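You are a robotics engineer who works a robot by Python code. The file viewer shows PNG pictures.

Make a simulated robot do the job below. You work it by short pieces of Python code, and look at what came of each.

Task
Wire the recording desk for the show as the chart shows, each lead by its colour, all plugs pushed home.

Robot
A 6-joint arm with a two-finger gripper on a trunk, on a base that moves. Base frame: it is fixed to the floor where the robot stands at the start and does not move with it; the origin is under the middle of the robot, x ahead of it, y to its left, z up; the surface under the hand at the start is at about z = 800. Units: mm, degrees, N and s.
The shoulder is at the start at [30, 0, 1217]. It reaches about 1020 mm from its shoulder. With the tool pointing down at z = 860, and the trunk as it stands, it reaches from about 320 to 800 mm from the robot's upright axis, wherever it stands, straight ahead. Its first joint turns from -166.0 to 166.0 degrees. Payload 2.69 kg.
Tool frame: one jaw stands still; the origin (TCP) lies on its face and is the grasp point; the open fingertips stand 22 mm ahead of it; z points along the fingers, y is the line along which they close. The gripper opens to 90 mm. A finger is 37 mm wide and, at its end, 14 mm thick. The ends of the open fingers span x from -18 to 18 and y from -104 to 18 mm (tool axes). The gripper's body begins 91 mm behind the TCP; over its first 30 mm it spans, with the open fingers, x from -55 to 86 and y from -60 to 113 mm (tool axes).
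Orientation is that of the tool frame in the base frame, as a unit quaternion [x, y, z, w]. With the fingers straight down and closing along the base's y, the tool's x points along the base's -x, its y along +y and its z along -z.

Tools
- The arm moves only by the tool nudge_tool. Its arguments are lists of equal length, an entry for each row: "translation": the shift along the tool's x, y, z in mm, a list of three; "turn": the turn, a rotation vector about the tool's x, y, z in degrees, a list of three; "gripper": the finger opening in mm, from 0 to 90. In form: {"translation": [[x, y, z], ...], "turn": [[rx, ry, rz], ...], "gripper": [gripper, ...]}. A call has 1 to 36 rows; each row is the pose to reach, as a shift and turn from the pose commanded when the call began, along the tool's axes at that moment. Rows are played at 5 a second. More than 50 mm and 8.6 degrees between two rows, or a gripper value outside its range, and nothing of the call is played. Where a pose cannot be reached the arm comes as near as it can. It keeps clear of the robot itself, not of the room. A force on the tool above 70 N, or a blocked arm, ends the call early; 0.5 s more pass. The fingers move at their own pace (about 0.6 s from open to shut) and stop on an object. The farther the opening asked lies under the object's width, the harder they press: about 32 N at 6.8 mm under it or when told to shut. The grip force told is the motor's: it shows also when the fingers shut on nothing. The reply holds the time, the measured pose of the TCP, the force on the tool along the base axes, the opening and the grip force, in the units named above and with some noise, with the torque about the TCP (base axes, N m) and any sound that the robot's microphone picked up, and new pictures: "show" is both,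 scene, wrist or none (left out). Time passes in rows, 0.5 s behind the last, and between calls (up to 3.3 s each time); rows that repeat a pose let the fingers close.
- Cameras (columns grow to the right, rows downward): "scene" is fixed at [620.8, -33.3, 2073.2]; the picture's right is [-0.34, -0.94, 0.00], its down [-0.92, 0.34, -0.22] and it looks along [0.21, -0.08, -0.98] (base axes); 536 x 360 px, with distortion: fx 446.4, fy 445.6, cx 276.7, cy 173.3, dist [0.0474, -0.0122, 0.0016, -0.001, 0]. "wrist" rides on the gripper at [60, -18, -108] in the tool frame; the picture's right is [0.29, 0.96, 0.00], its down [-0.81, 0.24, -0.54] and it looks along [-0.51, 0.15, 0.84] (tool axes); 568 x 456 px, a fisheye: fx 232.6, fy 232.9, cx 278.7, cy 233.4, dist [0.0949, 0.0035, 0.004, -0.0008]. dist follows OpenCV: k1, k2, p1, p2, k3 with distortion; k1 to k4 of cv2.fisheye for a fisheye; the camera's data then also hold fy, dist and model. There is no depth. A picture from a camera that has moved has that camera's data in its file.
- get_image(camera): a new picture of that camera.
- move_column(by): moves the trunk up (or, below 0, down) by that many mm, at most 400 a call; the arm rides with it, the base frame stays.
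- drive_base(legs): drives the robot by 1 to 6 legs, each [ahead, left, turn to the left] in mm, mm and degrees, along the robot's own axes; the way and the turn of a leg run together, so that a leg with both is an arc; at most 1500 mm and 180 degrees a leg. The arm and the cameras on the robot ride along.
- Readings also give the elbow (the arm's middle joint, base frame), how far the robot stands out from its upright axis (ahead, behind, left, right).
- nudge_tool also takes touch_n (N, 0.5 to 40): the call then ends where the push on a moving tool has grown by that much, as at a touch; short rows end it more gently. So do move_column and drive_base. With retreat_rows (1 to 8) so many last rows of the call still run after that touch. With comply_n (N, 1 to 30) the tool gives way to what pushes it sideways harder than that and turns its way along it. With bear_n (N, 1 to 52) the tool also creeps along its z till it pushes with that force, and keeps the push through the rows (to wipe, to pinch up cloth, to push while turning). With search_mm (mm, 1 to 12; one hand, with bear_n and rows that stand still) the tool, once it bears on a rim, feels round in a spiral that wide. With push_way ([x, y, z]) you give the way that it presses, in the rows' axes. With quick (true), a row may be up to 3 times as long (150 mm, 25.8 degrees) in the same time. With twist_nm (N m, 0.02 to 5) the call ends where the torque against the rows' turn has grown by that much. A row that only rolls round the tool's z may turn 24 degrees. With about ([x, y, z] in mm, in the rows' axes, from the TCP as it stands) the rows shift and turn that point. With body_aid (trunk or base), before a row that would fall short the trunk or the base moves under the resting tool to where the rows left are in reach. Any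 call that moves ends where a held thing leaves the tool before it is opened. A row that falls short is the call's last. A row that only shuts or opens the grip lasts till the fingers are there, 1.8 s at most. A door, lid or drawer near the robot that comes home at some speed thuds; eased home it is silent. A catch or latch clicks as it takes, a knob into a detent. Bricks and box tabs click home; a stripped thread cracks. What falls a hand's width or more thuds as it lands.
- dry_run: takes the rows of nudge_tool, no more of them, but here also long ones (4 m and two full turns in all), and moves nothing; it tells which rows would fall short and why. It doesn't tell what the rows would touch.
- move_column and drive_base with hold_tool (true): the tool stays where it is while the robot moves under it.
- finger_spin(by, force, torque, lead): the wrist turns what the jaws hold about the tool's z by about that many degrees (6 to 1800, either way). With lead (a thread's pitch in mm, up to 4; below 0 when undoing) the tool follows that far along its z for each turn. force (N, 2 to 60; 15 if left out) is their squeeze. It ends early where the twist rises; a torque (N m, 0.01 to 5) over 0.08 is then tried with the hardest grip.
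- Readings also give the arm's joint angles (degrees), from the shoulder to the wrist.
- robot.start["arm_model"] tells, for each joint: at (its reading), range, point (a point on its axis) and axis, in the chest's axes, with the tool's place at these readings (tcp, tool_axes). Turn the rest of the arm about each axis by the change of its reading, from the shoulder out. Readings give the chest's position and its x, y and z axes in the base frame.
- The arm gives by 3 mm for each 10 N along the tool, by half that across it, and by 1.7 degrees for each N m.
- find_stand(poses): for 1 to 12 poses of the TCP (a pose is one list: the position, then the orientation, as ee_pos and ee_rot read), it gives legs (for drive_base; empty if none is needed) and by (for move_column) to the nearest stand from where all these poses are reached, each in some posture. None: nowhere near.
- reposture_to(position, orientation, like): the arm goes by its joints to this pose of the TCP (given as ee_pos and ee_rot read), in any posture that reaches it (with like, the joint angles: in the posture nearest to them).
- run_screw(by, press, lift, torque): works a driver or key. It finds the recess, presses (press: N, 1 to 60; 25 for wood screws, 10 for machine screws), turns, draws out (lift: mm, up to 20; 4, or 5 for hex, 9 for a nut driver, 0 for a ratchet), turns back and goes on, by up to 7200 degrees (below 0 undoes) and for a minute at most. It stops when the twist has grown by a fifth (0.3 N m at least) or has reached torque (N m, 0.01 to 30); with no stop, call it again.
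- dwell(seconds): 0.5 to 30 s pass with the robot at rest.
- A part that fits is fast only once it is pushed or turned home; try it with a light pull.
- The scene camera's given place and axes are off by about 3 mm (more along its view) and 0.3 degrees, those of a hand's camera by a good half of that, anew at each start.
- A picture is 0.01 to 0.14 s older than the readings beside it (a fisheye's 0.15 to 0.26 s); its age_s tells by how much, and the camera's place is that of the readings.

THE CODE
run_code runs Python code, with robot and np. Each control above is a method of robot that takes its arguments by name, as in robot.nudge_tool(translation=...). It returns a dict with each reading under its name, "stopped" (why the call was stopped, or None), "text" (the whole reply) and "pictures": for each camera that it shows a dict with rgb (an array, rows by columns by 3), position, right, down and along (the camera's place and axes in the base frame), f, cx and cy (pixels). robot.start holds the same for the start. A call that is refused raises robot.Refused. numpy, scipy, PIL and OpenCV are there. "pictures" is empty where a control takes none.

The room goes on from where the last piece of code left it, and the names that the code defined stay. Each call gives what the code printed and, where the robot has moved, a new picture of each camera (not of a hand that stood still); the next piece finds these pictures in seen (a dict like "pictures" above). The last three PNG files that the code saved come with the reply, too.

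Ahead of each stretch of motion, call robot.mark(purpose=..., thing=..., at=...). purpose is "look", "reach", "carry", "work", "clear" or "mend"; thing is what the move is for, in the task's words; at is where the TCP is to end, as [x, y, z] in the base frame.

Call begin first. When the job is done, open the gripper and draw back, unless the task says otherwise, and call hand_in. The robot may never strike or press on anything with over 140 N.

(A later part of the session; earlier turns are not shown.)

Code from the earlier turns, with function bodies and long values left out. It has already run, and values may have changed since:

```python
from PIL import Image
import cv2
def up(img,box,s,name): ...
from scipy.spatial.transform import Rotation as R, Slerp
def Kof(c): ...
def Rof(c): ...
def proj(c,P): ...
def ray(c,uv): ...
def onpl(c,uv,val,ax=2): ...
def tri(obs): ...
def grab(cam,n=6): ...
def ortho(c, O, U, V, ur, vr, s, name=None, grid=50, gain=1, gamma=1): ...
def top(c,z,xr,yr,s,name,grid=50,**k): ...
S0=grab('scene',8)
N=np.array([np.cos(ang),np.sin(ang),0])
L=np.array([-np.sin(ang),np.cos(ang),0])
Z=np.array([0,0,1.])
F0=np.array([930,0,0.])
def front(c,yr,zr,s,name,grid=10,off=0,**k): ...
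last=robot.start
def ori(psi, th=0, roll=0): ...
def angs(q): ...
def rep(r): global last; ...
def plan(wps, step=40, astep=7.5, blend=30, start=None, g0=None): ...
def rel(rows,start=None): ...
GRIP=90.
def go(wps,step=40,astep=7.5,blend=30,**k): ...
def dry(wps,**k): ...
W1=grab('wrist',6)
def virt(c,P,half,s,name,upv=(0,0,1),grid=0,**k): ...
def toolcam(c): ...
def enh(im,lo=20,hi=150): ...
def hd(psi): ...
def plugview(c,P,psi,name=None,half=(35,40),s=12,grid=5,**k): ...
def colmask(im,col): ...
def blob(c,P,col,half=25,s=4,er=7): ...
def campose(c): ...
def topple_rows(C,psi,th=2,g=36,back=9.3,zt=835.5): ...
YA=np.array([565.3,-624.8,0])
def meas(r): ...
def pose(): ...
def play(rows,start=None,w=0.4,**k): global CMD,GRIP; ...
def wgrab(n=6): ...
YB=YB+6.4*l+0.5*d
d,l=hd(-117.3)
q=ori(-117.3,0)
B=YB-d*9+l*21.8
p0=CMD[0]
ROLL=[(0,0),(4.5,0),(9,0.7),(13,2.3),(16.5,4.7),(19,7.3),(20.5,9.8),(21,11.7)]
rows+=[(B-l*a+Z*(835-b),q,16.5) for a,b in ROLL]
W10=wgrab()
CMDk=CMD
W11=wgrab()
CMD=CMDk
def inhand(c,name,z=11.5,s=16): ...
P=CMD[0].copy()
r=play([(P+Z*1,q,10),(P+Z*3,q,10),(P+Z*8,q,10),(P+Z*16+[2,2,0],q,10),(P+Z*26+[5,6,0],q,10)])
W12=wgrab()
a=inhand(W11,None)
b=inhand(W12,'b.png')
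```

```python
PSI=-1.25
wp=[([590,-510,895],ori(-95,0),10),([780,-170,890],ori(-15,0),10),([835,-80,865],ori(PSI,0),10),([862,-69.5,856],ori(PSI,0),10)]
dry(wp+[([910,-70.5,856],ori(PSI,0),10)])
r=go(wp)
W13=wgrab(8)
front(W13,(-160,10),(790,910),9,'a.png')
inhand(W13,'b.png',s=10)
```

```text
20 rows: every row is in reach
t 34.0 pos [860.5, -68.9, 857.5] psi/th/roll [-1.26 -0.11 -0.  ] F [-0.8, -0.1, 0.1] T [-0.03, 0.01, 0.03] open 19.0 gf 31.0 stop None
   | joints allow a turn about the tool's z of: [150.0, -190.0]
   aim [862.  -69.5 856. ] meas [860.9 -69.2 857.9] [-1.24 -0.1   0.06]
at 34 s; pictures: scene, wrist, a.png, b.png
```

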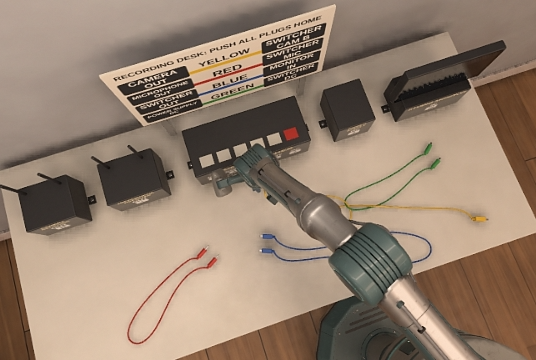

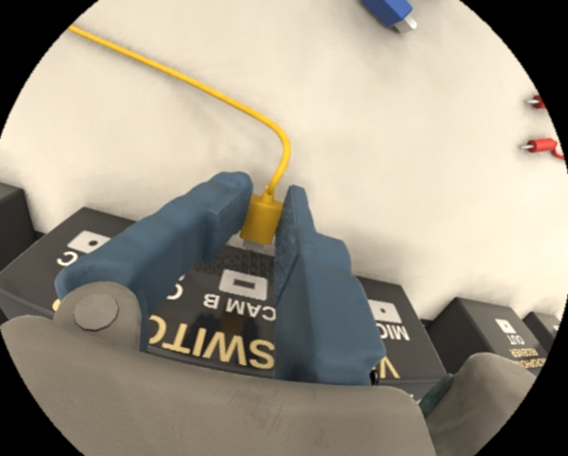

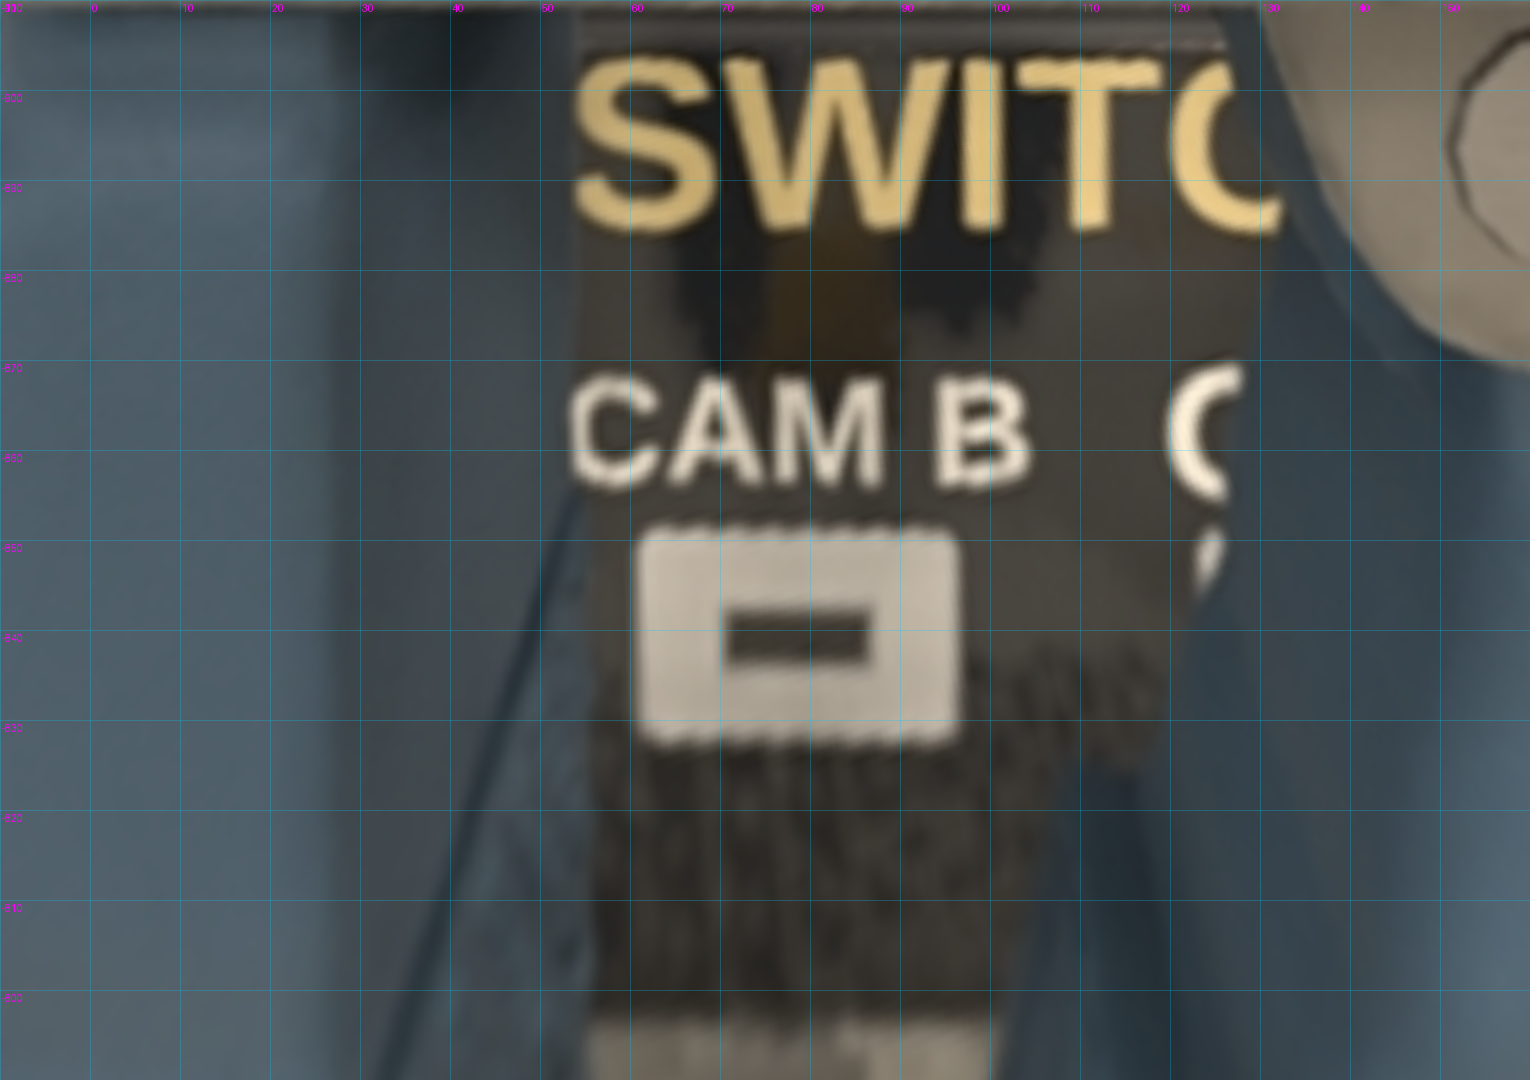

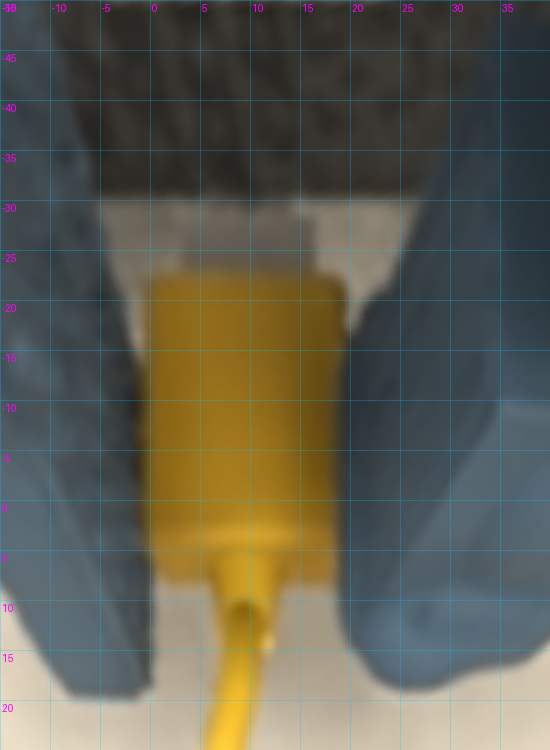

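```python
S3=grab('scene',8)
top(S3,802,(450,960),(-750,200),1.8,'a.png')
top(W13,802,(600,960),(-650,250),1.8,'b.png')
def plate(c,u0,z0=840,off=0,show=None):
    # centre of the dark hole in the white plate: returns (lateral along L, z) on the front plane and its pixel
    s=10; im=front(c,(u0-22,u0+22),(z0-16,z0+16),s,show,off=off,grid=5).astype(float).mean(2)
    hi=np.percentile(im,85); lo=np.percentile(im,5); m=(im<(hi+lo)/2).astype(np.uint8)
    n,lab,stt,cen=cv2.connectedComponentsWithStats(m)
    ok=[i for i in range(1,n) if stt[i,0]>0 and stt[i,1]>0 and stt[i,0]+stt[i,2]<im.shape[1] and stt[i,1]+stt[i,3]<im.shape[0] and stt[i,4]>300]
    i=min(ok,key=lambda i:np.linalg.norm(cen[i]-[220,160]))
    u=u0+22-cen[i][0]/s; z=z0+16-cen[i][1]/s
    P=F0+N*off+L*u+Z*z
    print('hole u,z',round(u,2),round(z,2),'size',stt[i,2]/s,stt[i,3]/s)
    return P,proj(c,P)[0]
for u in (-79,-201,42): print(plate(W13,u))
front(W13,(-260,320),(790,910),3,'c.png')
```

```text
hole u,z -78.56 839.14 size 16.1 6.3
(array([928.28625378, -78.53987737, 839.14445144]), array([243.89719743, 283.52342707]))
hole u,z -203.9 838.71 size 7.1 6.9
(array([ 925.55186996, -203.85491375,  838.70700773]), array([ 92.7290486 , 242.69001261]))
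hole u,z 45.9 839.57 size 4.7 4.6
(array([931.00129159,  45.88854399, 839.57174171]), array([382.4825418 , 310.18909033]))
at 34 s; pictures: a.png, b.png, c.png
```

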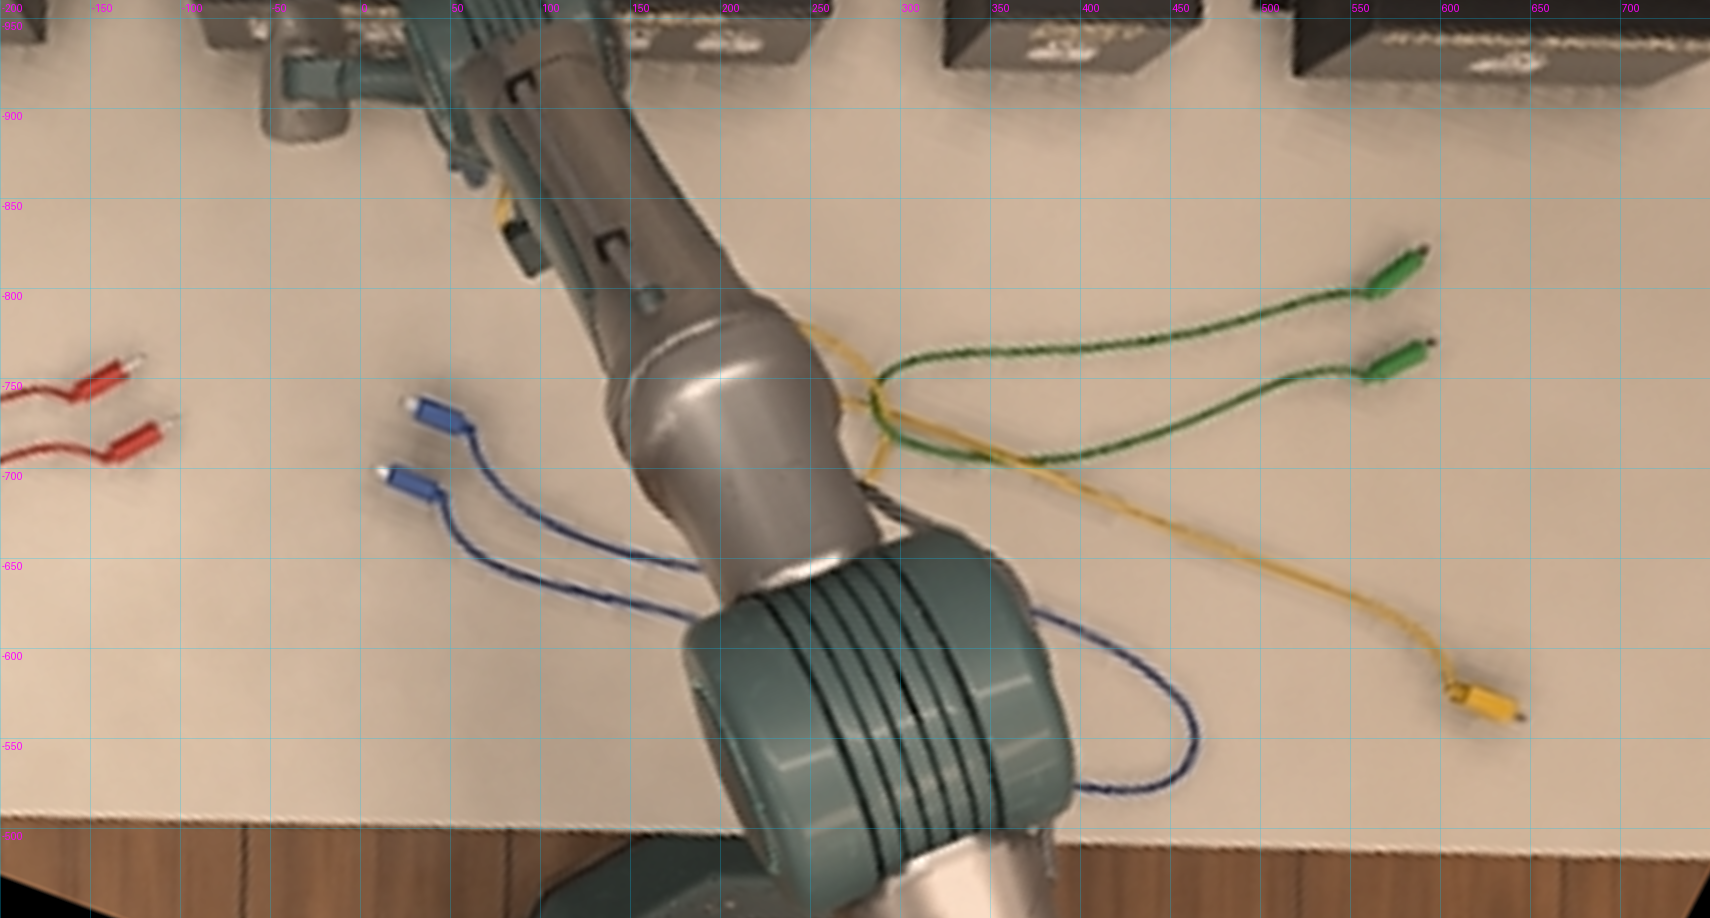

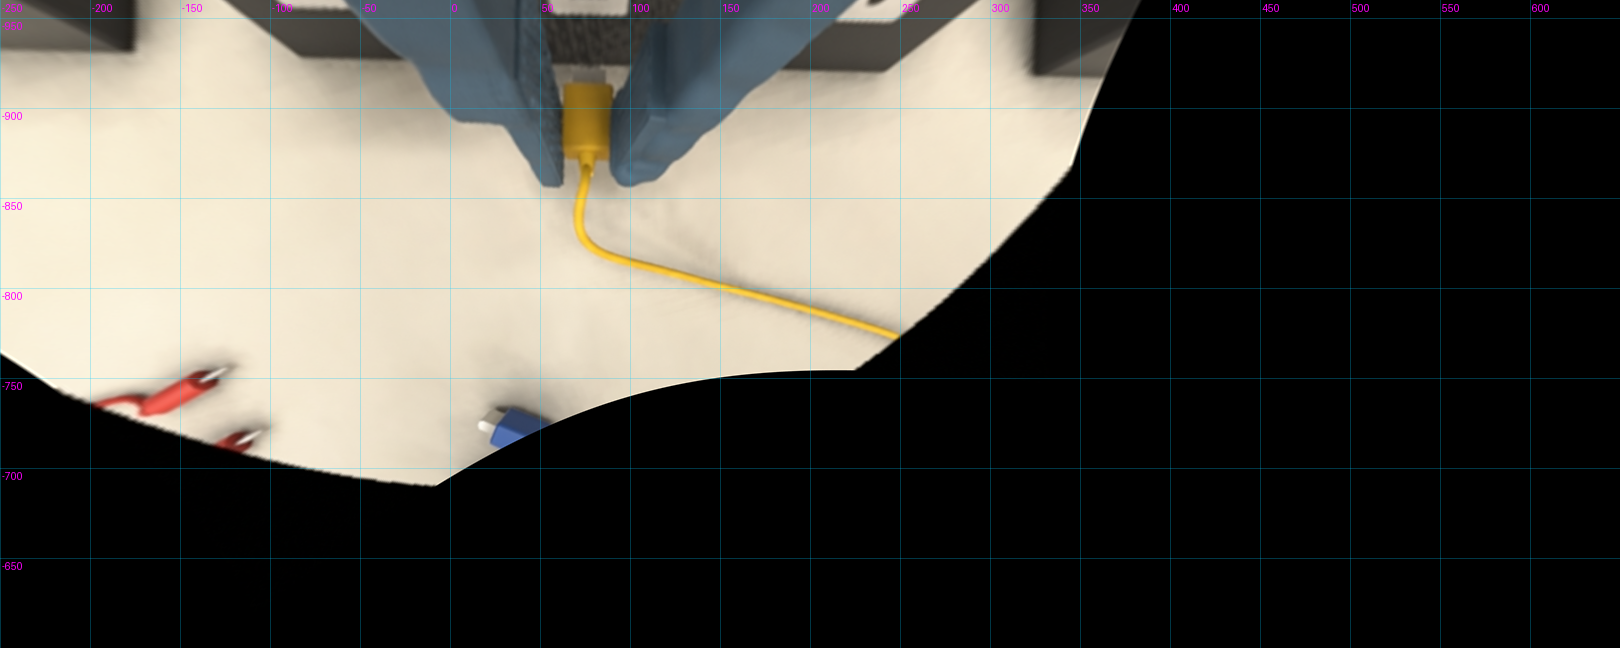

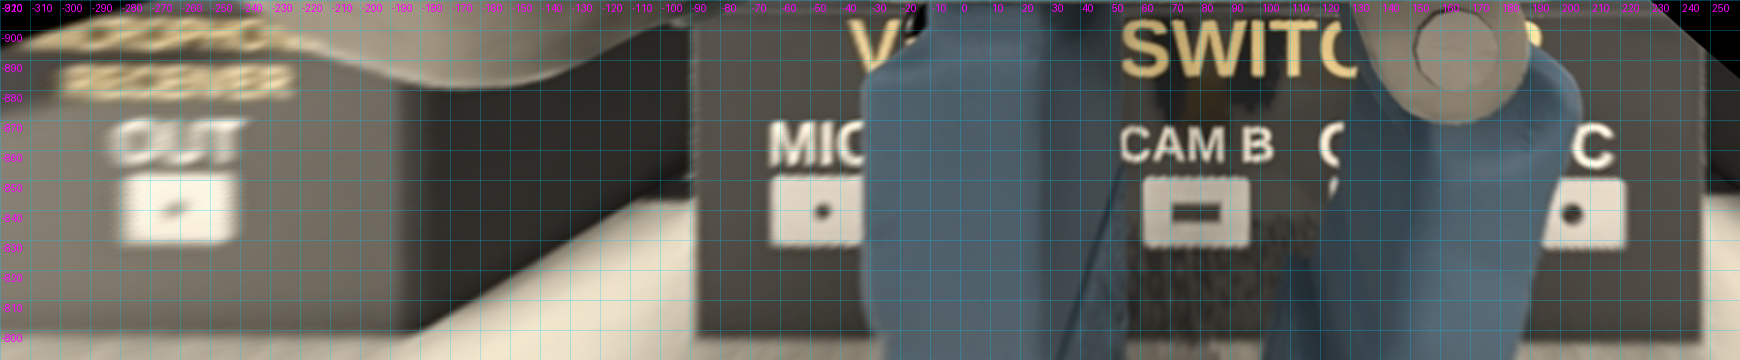

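```python
PSI=-1.35; N,L=hd(PSI); F0=np.array([925.,0,0]); Q0=ori(PSI,0)
r=go([([886,-68.6,861.5],Q0,10)],step=12,blend=3)
W14=wgrab(8)
o=[(c,plate(c,-79,844)[1]) for c in (W13,W14)]; print(tri(o))
front(W14,(-130,-30),(800,880),12,'a.png',grid=5)
inhand(W14,'b.png',z=17,s=12)
```

```text
t 35.4 pos [886.4, -69.5, 861.1] psi/th/roll [-1.26 -0.23 -0.  ] F [0.0, -0.2, -0.2] T [-0.03, 0.01, -0.03] open 19.0 gf 31.8 stop None
   | joints allow a turn about the tool's z of: [150.0, -190.0]
   aim [886.  -68.6 861.5] meas [887.  -69.5 860.9] [-1.24 -0.12  0.09]
hole u,z -78.87 844.26 size 15.5 5.9
hole u,z -78.92 844.43 size 15.4 7.2
(array([923.72461525, -78.84017808, 843.70033047]), [array([-0.,  0.]), array([0., 0.])])
at 35 s; pictures: scene, wrist, a.png, b.png
```

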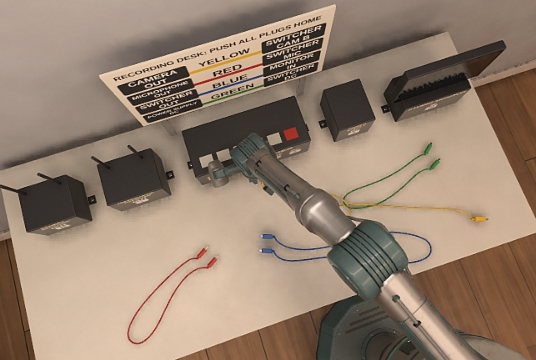

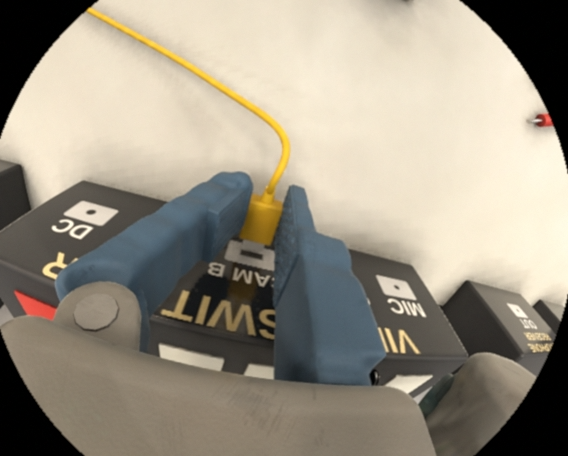

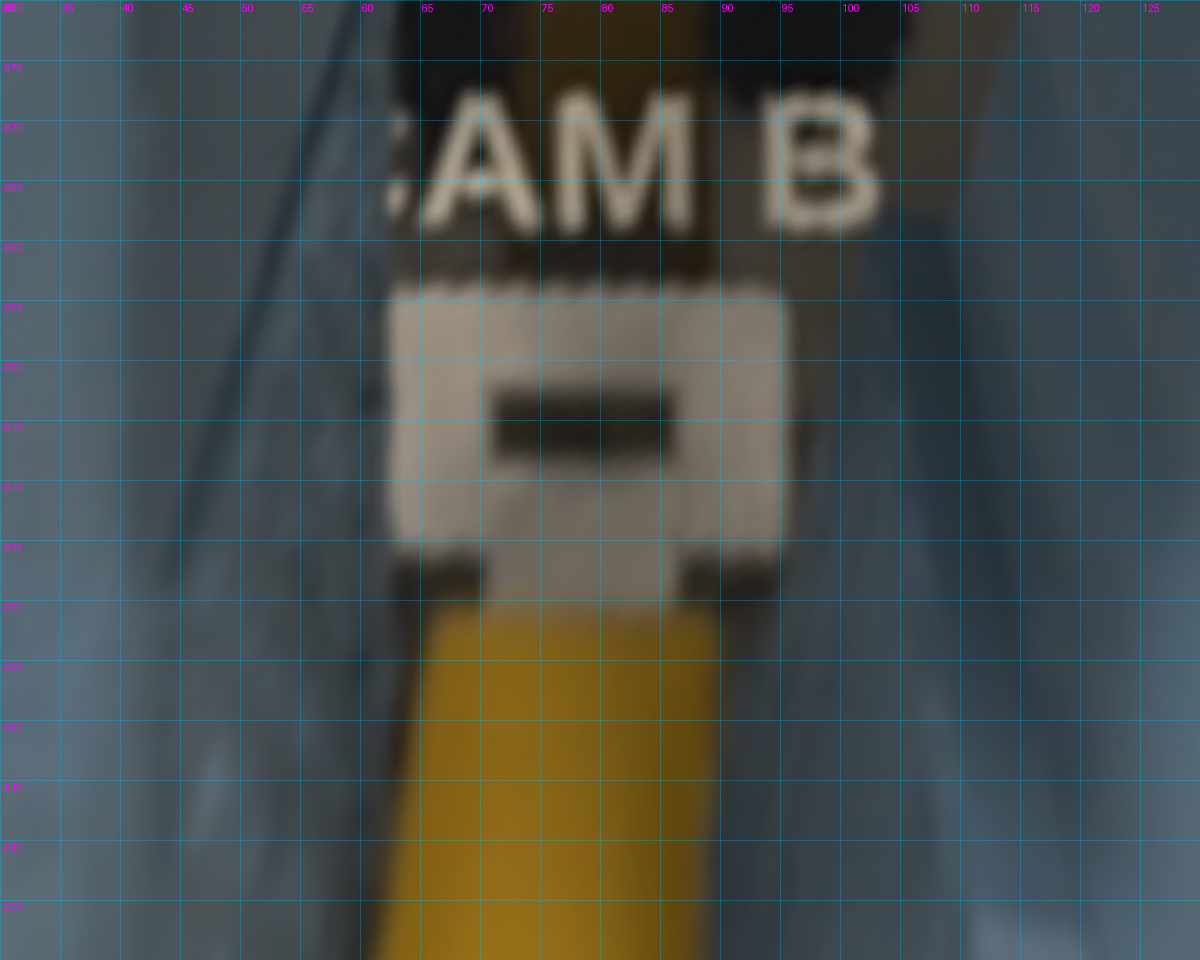

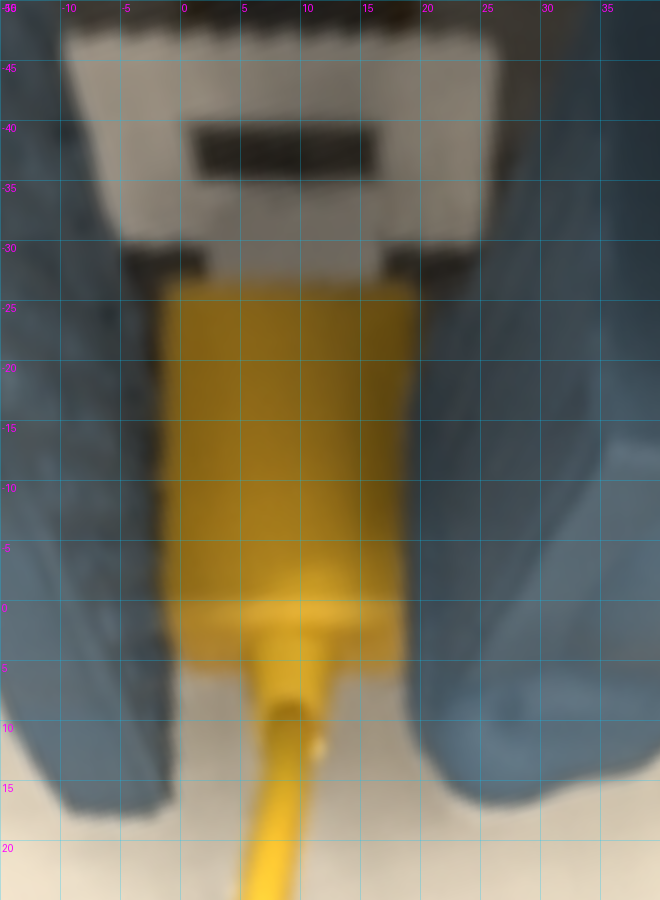

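```python
robot.mark(purpose='work',thing='yellow plug into switcher CAM B',at=[901,-68.6,861])
p0,q0=CMD; P=p0+L*0.7
r=play([(P+N*a,q0,10) for a in [2,4,5.5,7,8.5,10,11.5,13,14.5,16,17.5,19]],touch_n=15)
print('travel',(CMD[0]-p0)@N)
W15=wgrab(6); inhand(W15,'a.png',z=17,s=12)
```

```text
t 38.6 pos [900.1, -69.9, 861.7] psi/th/roll [-1.49 -0.11 -0.12] F [-3.9, -0.7, 3.1] T [-0.06, 0.05, 0.0] open 19.0 gf 31.3 stop stopped in row 12: the force on the tool changed by as much as was asked; the commanded pose now lies on the row's line, as far along as the tool got
   | joints allow a turn about the tool's z of: [150.0, -190.0]
   | heard: snap
   | stopped in row 12: the force on the tool changed by as much as was asked; the commanded pose now lies on the row's line, as far along as the tool got
   aim [905.4 -68.7 861.3] meas [900.2 -68.9 862. ] [-1.53 -0.13 -0.05]
travel 13.79742968737053
at 39 s; pictures: scene, wrist, a.png
```

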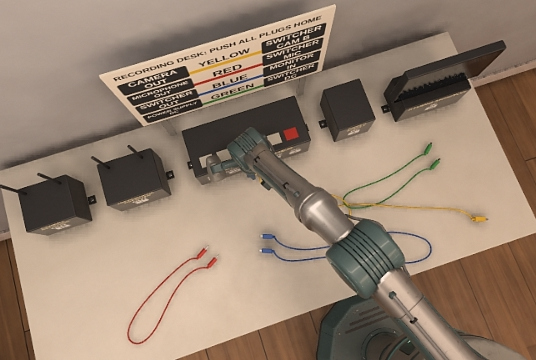

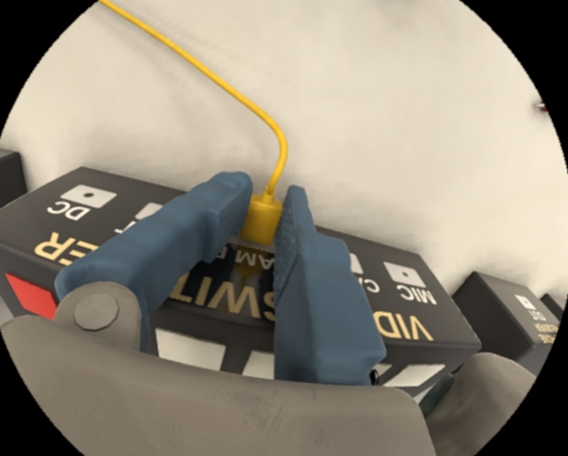

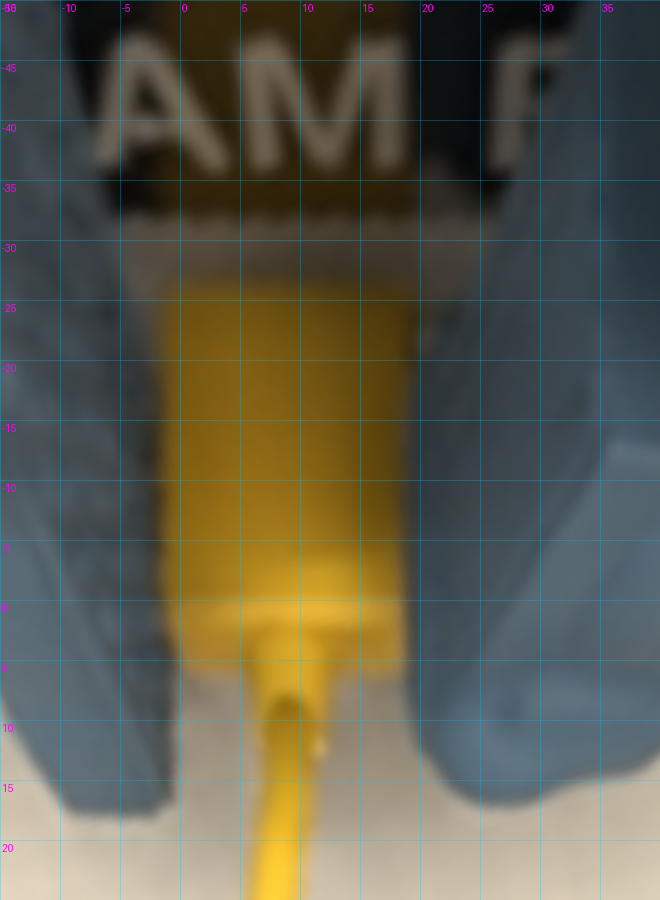

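```python
p0,q0=CMD
r=play([(p0-N*1.2+Z*0.6,q0,10)]*2)
W16=wgrab(6); Image.fromarray(np.hstack([inhand(W15,None,z=17,s=10),inhand(W16,None,z=17,s=10)])).save('a.png')
```

```text
t 39.0 pos [900.1, -69.9, 861.7] psi/th/roll [-1.49 -0.11 -0.12] F [-1.5, -1.5, 0.8] T [0.0, 0.03, 0.05] open 19.0 gf 30.7 stop None
   | joints allow a turn about the tool's z of: [150.0, -190.0]
   aim [899.  -68.8 862.6] meas [900.2 -68.9 862. ] [-1.52 -0.12 -0.03]
at 39 s; pictures: scene, wrist, a.png
```

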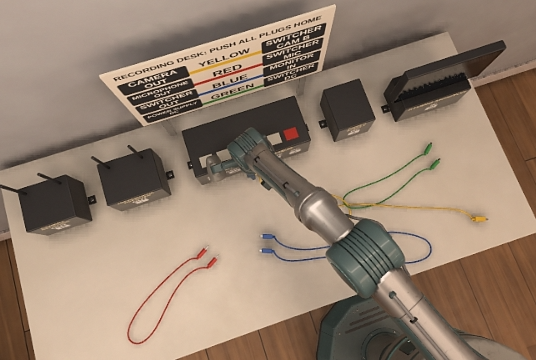

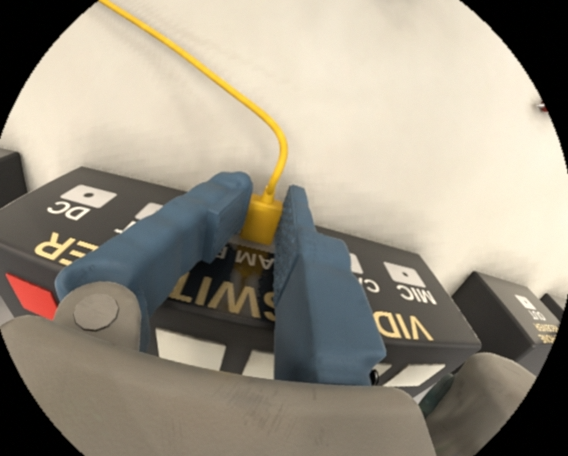

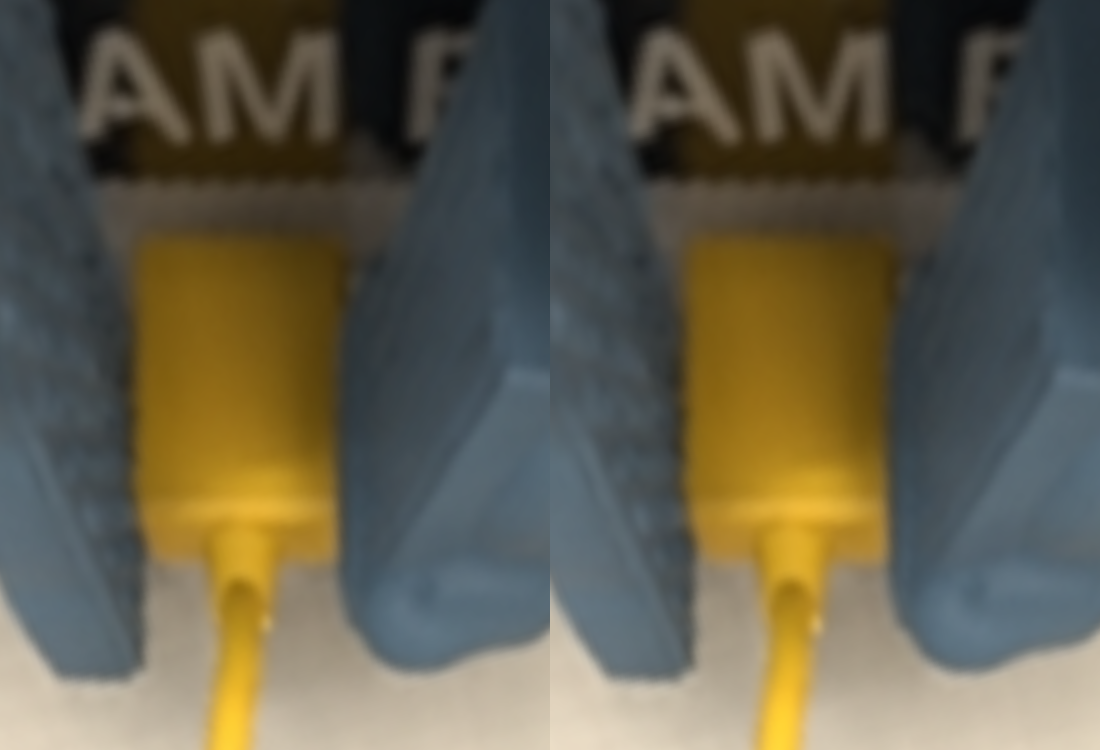

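```python
def pull(mm,n=3):
    global CMD
    q=CMD[1]; t=q.inv().apply(-N*mm)
    a=meas(last)[0]
    r=rep(robot.nudge_tool(translation=[(t*0.6).tolist()]+[t.tolist()]*(n-1),turn=[[0,0,0]]*n,gripper=[GRIP]*n))
    b=meas(r)[0]; print('   moved back',round((a-b)@N,2),'pull',round(np.array(r['wrist_force'])@N,1))
    CMD=(b-N*np.array(r['wrist_force']).dot(N)*0.3,q)
    return (a-b)@N, np.array(r['wrist_force'])@N
mv,f=pull(2,2)
```

```text
t 39.6 pos [900.0, -70.0, 861.7] psi/th/roll [-1.49 -0.    0.  ] F [5.8, -1.5, -2.9] T [-0.02, -0.04, 0.09] open 19.0 gf 31.2 stop None
   | joints allow a turn about the tool's z of: [150.0, -190.0]
   moved back 0.02 pull 5.8
at 40 s; pictures: scene, wrist
```

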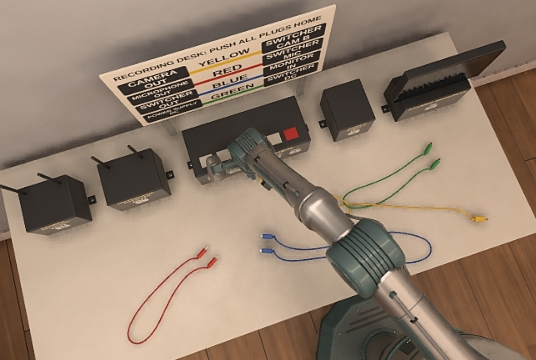

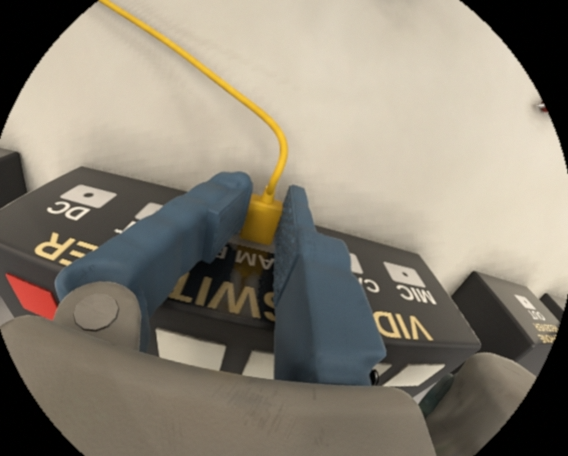

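```python
def release_rows(g=32,fw=1.5):
    p,q=CMD; p=p+N*fw
    return [(p,q,g),(p,q,g),(p+L*2,q,g),(p+L*4+Z*8-N*1,q,g),(p+L*4+Z*28-N*4,q,g),(p+L*3+Z*55-N*14,q,g)]
rows=release_rows()
robot.mark(purpose='clear',thing='yellow plug in switcher CAM B',at=np.round(rows[-1][0]).tolist())
play(rows); W17=wgrab(4)
d,l=hd(-113.9); q=ori(-113.9,0); T=YA-d*9+l*15+Z*856
robot.mark(purpose='reach',thing='yellow lead, second plug',at=np.round(T).tolist())
go([([800,-220,930],ori(-25,0),32),(T+[20,40,40],ori(-108,0),30),(T,q,30)])
W18=wgrab(8)
virt(W17,[905,-80,845],(60,45),8,'b.png')
plugview(W18,YA+Z*820.5,-113.9,'a.png',half=(35,35),s=14)
```

```text
t 41.2 pos [884.5, -64.9, 915.8] psi/th/roll [-1.49  0.11  0.  ] F [-0.3, 0.1, -0.8] T [0.01, 0.05, 0.0] open 32.2 gf 0.1 stop None
   | joints allow a turn about the tool's z of: [150.0, -190.0]
   aim [886.  -65.  916.3] meas [885.6 -64.9 916.3] [-1.46  0.2   0.04]
t 46.3 pos [582.3, -623.0, 854.5] psi/th/roll [-1.1357e+02 -1.0000e-01  6.0000e-02] F [-0.2, -0.1, 0.9] T [-0.01, 0.04, -0.01] open 29.1 gf 0.0 stop None
   | joints allow a turn about the tool's z of: [100.0, -250.0]
   aim [ 582.7 -622.6  856. ] meas [ 582.2 -623.6  854.6] [-1.136e+02 -1.000e-02  1.400e-01]
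at 46 s; pictures: scene, wrist, b.png, a.png
```

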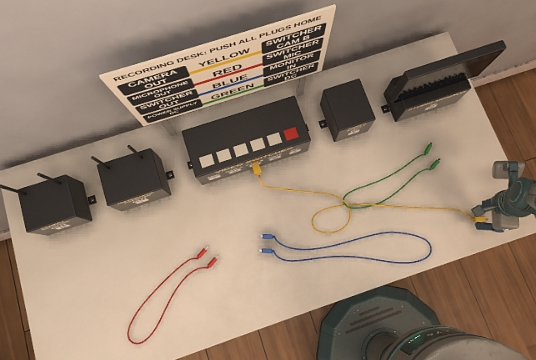

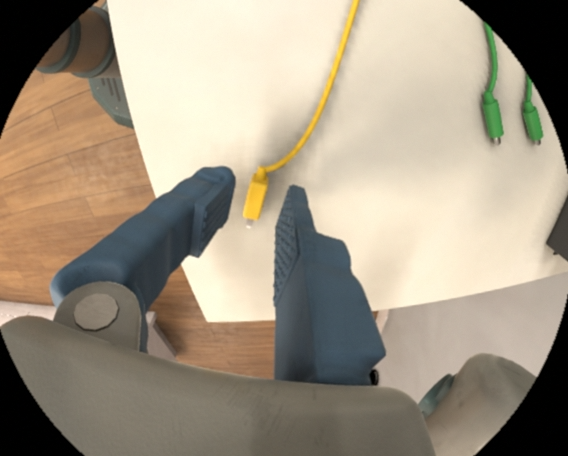

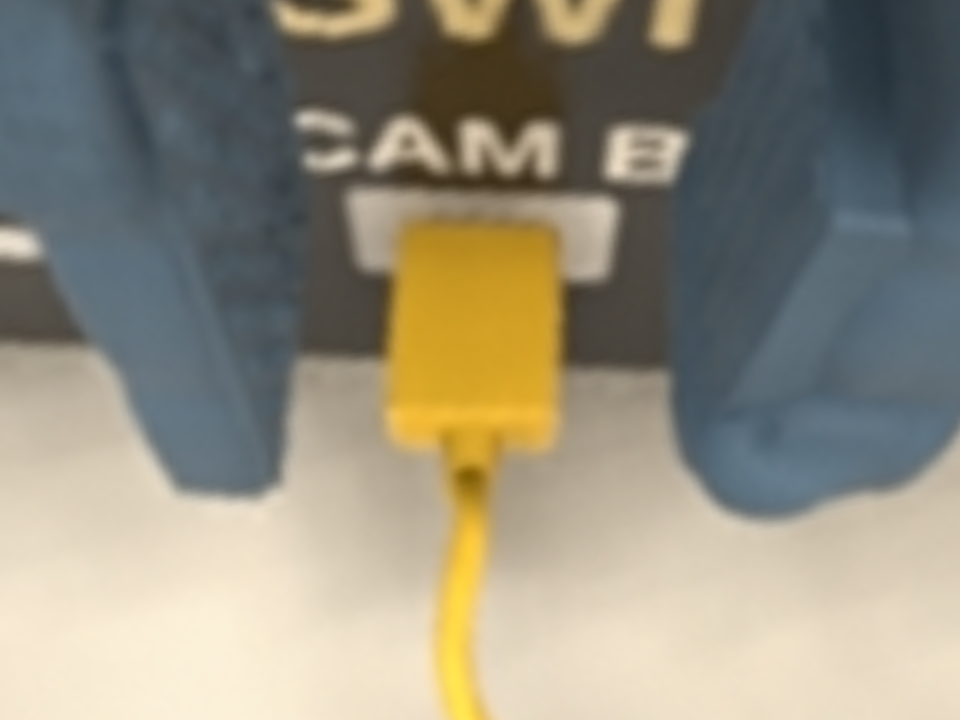

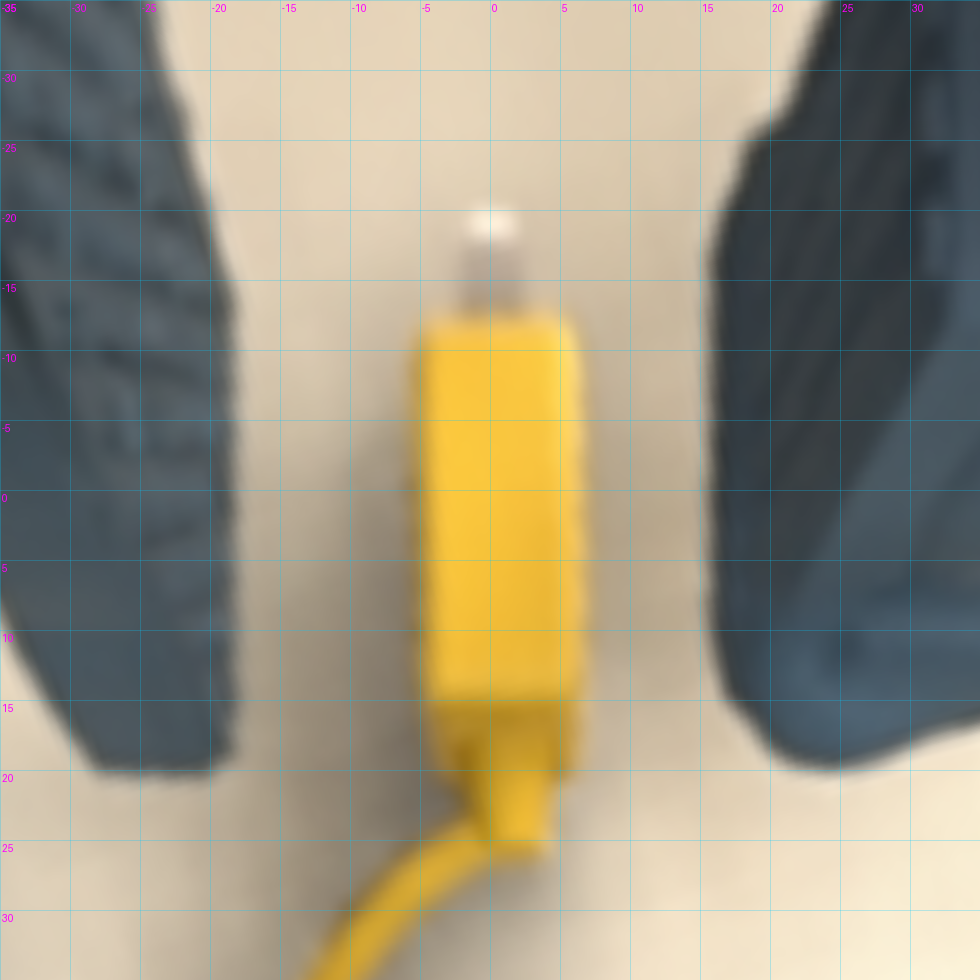

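```python
S4=grab('scene',24)
top(S4,802,(620,850),(-460,-150),5,'a.png',grid=0)
top(W1,802,(570,730),(-520,-300),6,'b.png',grid=0)
top(S0,802,(570,730),(-520,-300),6,'c.png',grid=0)
```

```text
at 46 s; pictures: a.png, b.png, c.png
```

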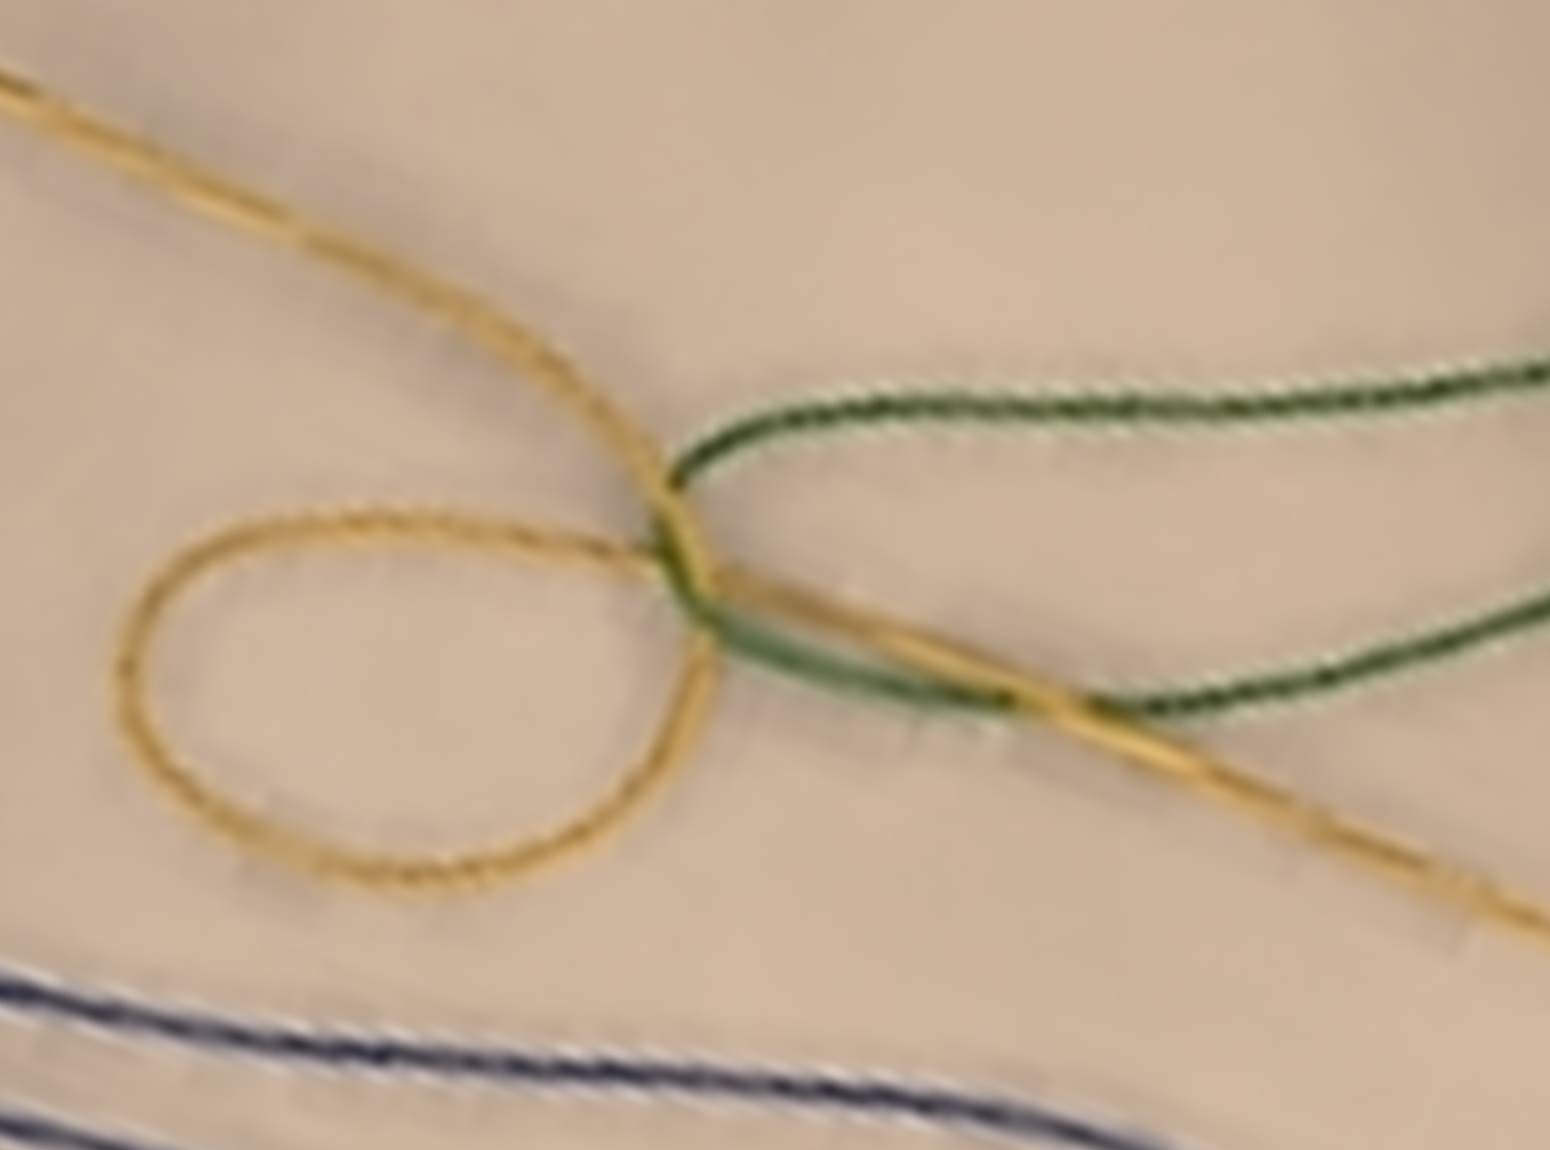

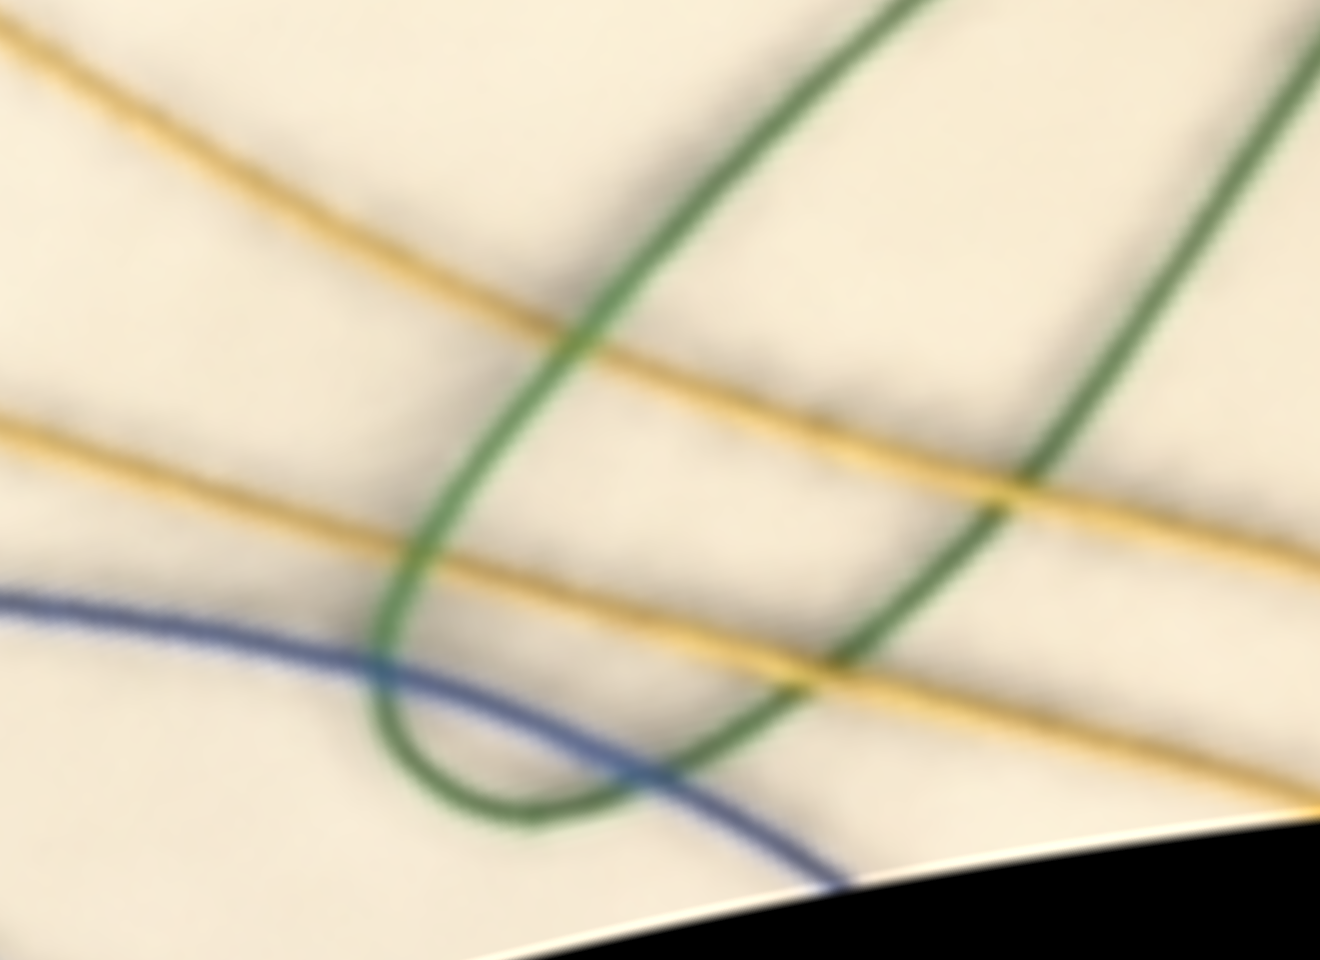

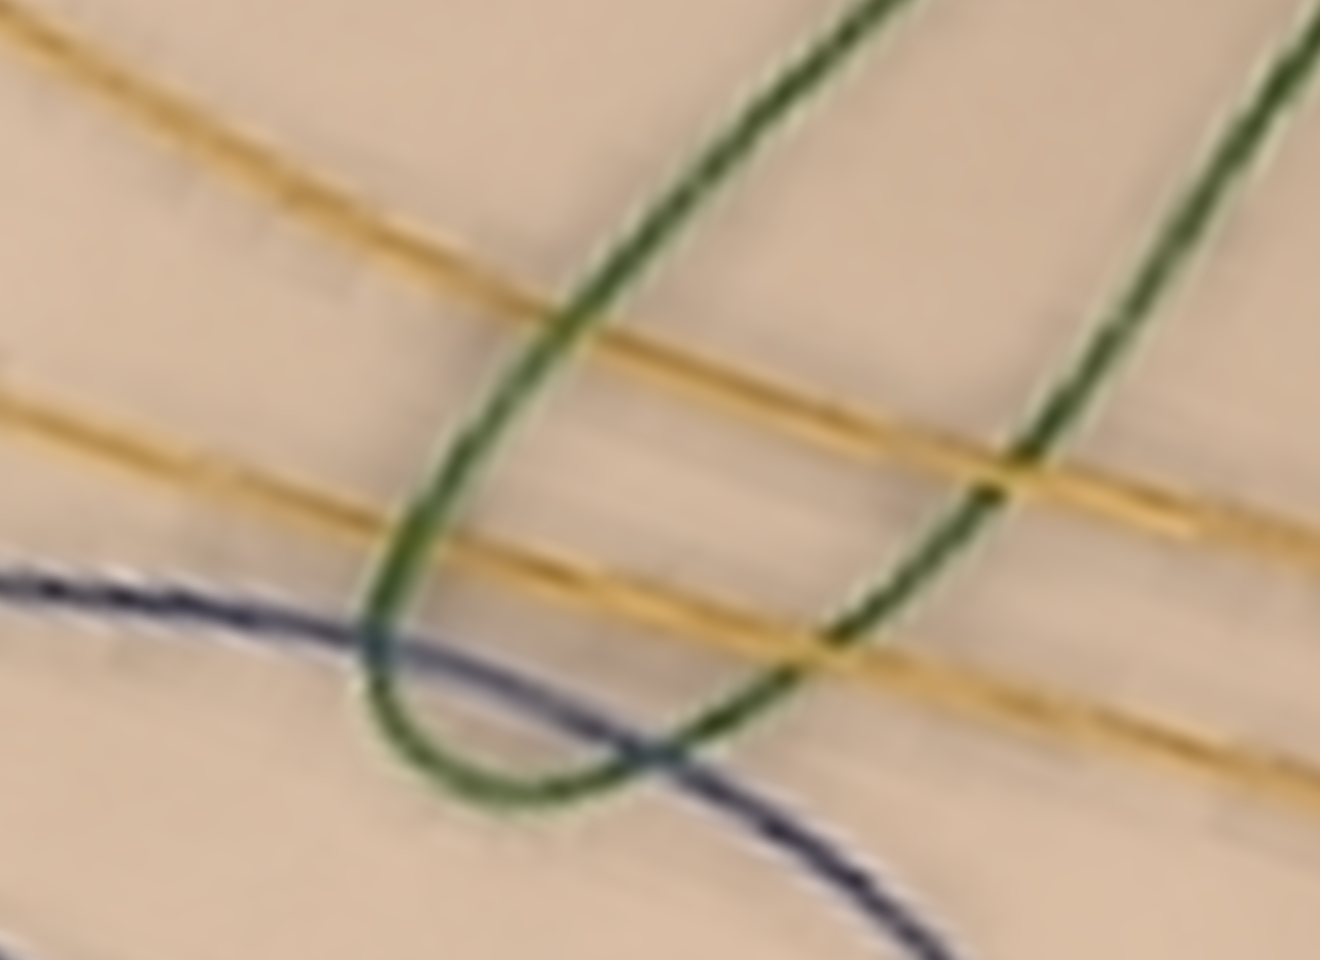

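```python
def rollgrip_rows(C,psi,back=9):
    d,l=hd(psi); q=ori(psi,0); B=np.array([C[0],C[1],0])-d*back+l*21.8
    p0,q0=CMD
    rows=[((p0+B+Z*843)/2,R.concatenate([q0,q]).mean(),16.5),(B+Z*843,q,16.5),(B+Z*840,q,16.5),(B+Z*837.5,q,16.5),(B+Z*835.5,q,16.5)]
    rows+=[(B-l*a+Z*(835-b),q,16.5) for a,b in ROLL+[(21.7,13.7),(22.3,15.7),(22.6,17.5),(22.6,17.7)]]
    return rows
YA=YA-0.7*l-1.4*d
rows=rollgrip_rows(YA,-112.9)
robot.mark(purpose='reach',thing='yellow lead, second plug: roll it flat and grip it',at=np.round(rows[-1][0]+Z*5).tolist())
r=play(rows)
W19=wgrab(); inhand(W19,'a.png',s=12)
```

```text
t 50.0 pos [567.9, -614.4, 822.6] psi/th/roll [-1.1316e+02 -3.0000e-02 -2.5000e-01] F [-2.1, -0.1, 17.2] T [-0.03, 0.17, -0.01] open 19.7 gf 12.5 stop None
   | joints allow a turn about the tool's z of: [100.0, -250.0]
   aim [ 568.  -614.6  817.3] meas [ 568.6 -614.6  823.2] [-1.1321e+02  5.0000e-02 -2.2000e-01]
at 50 s; pictures: scene, wrist, a.png
```

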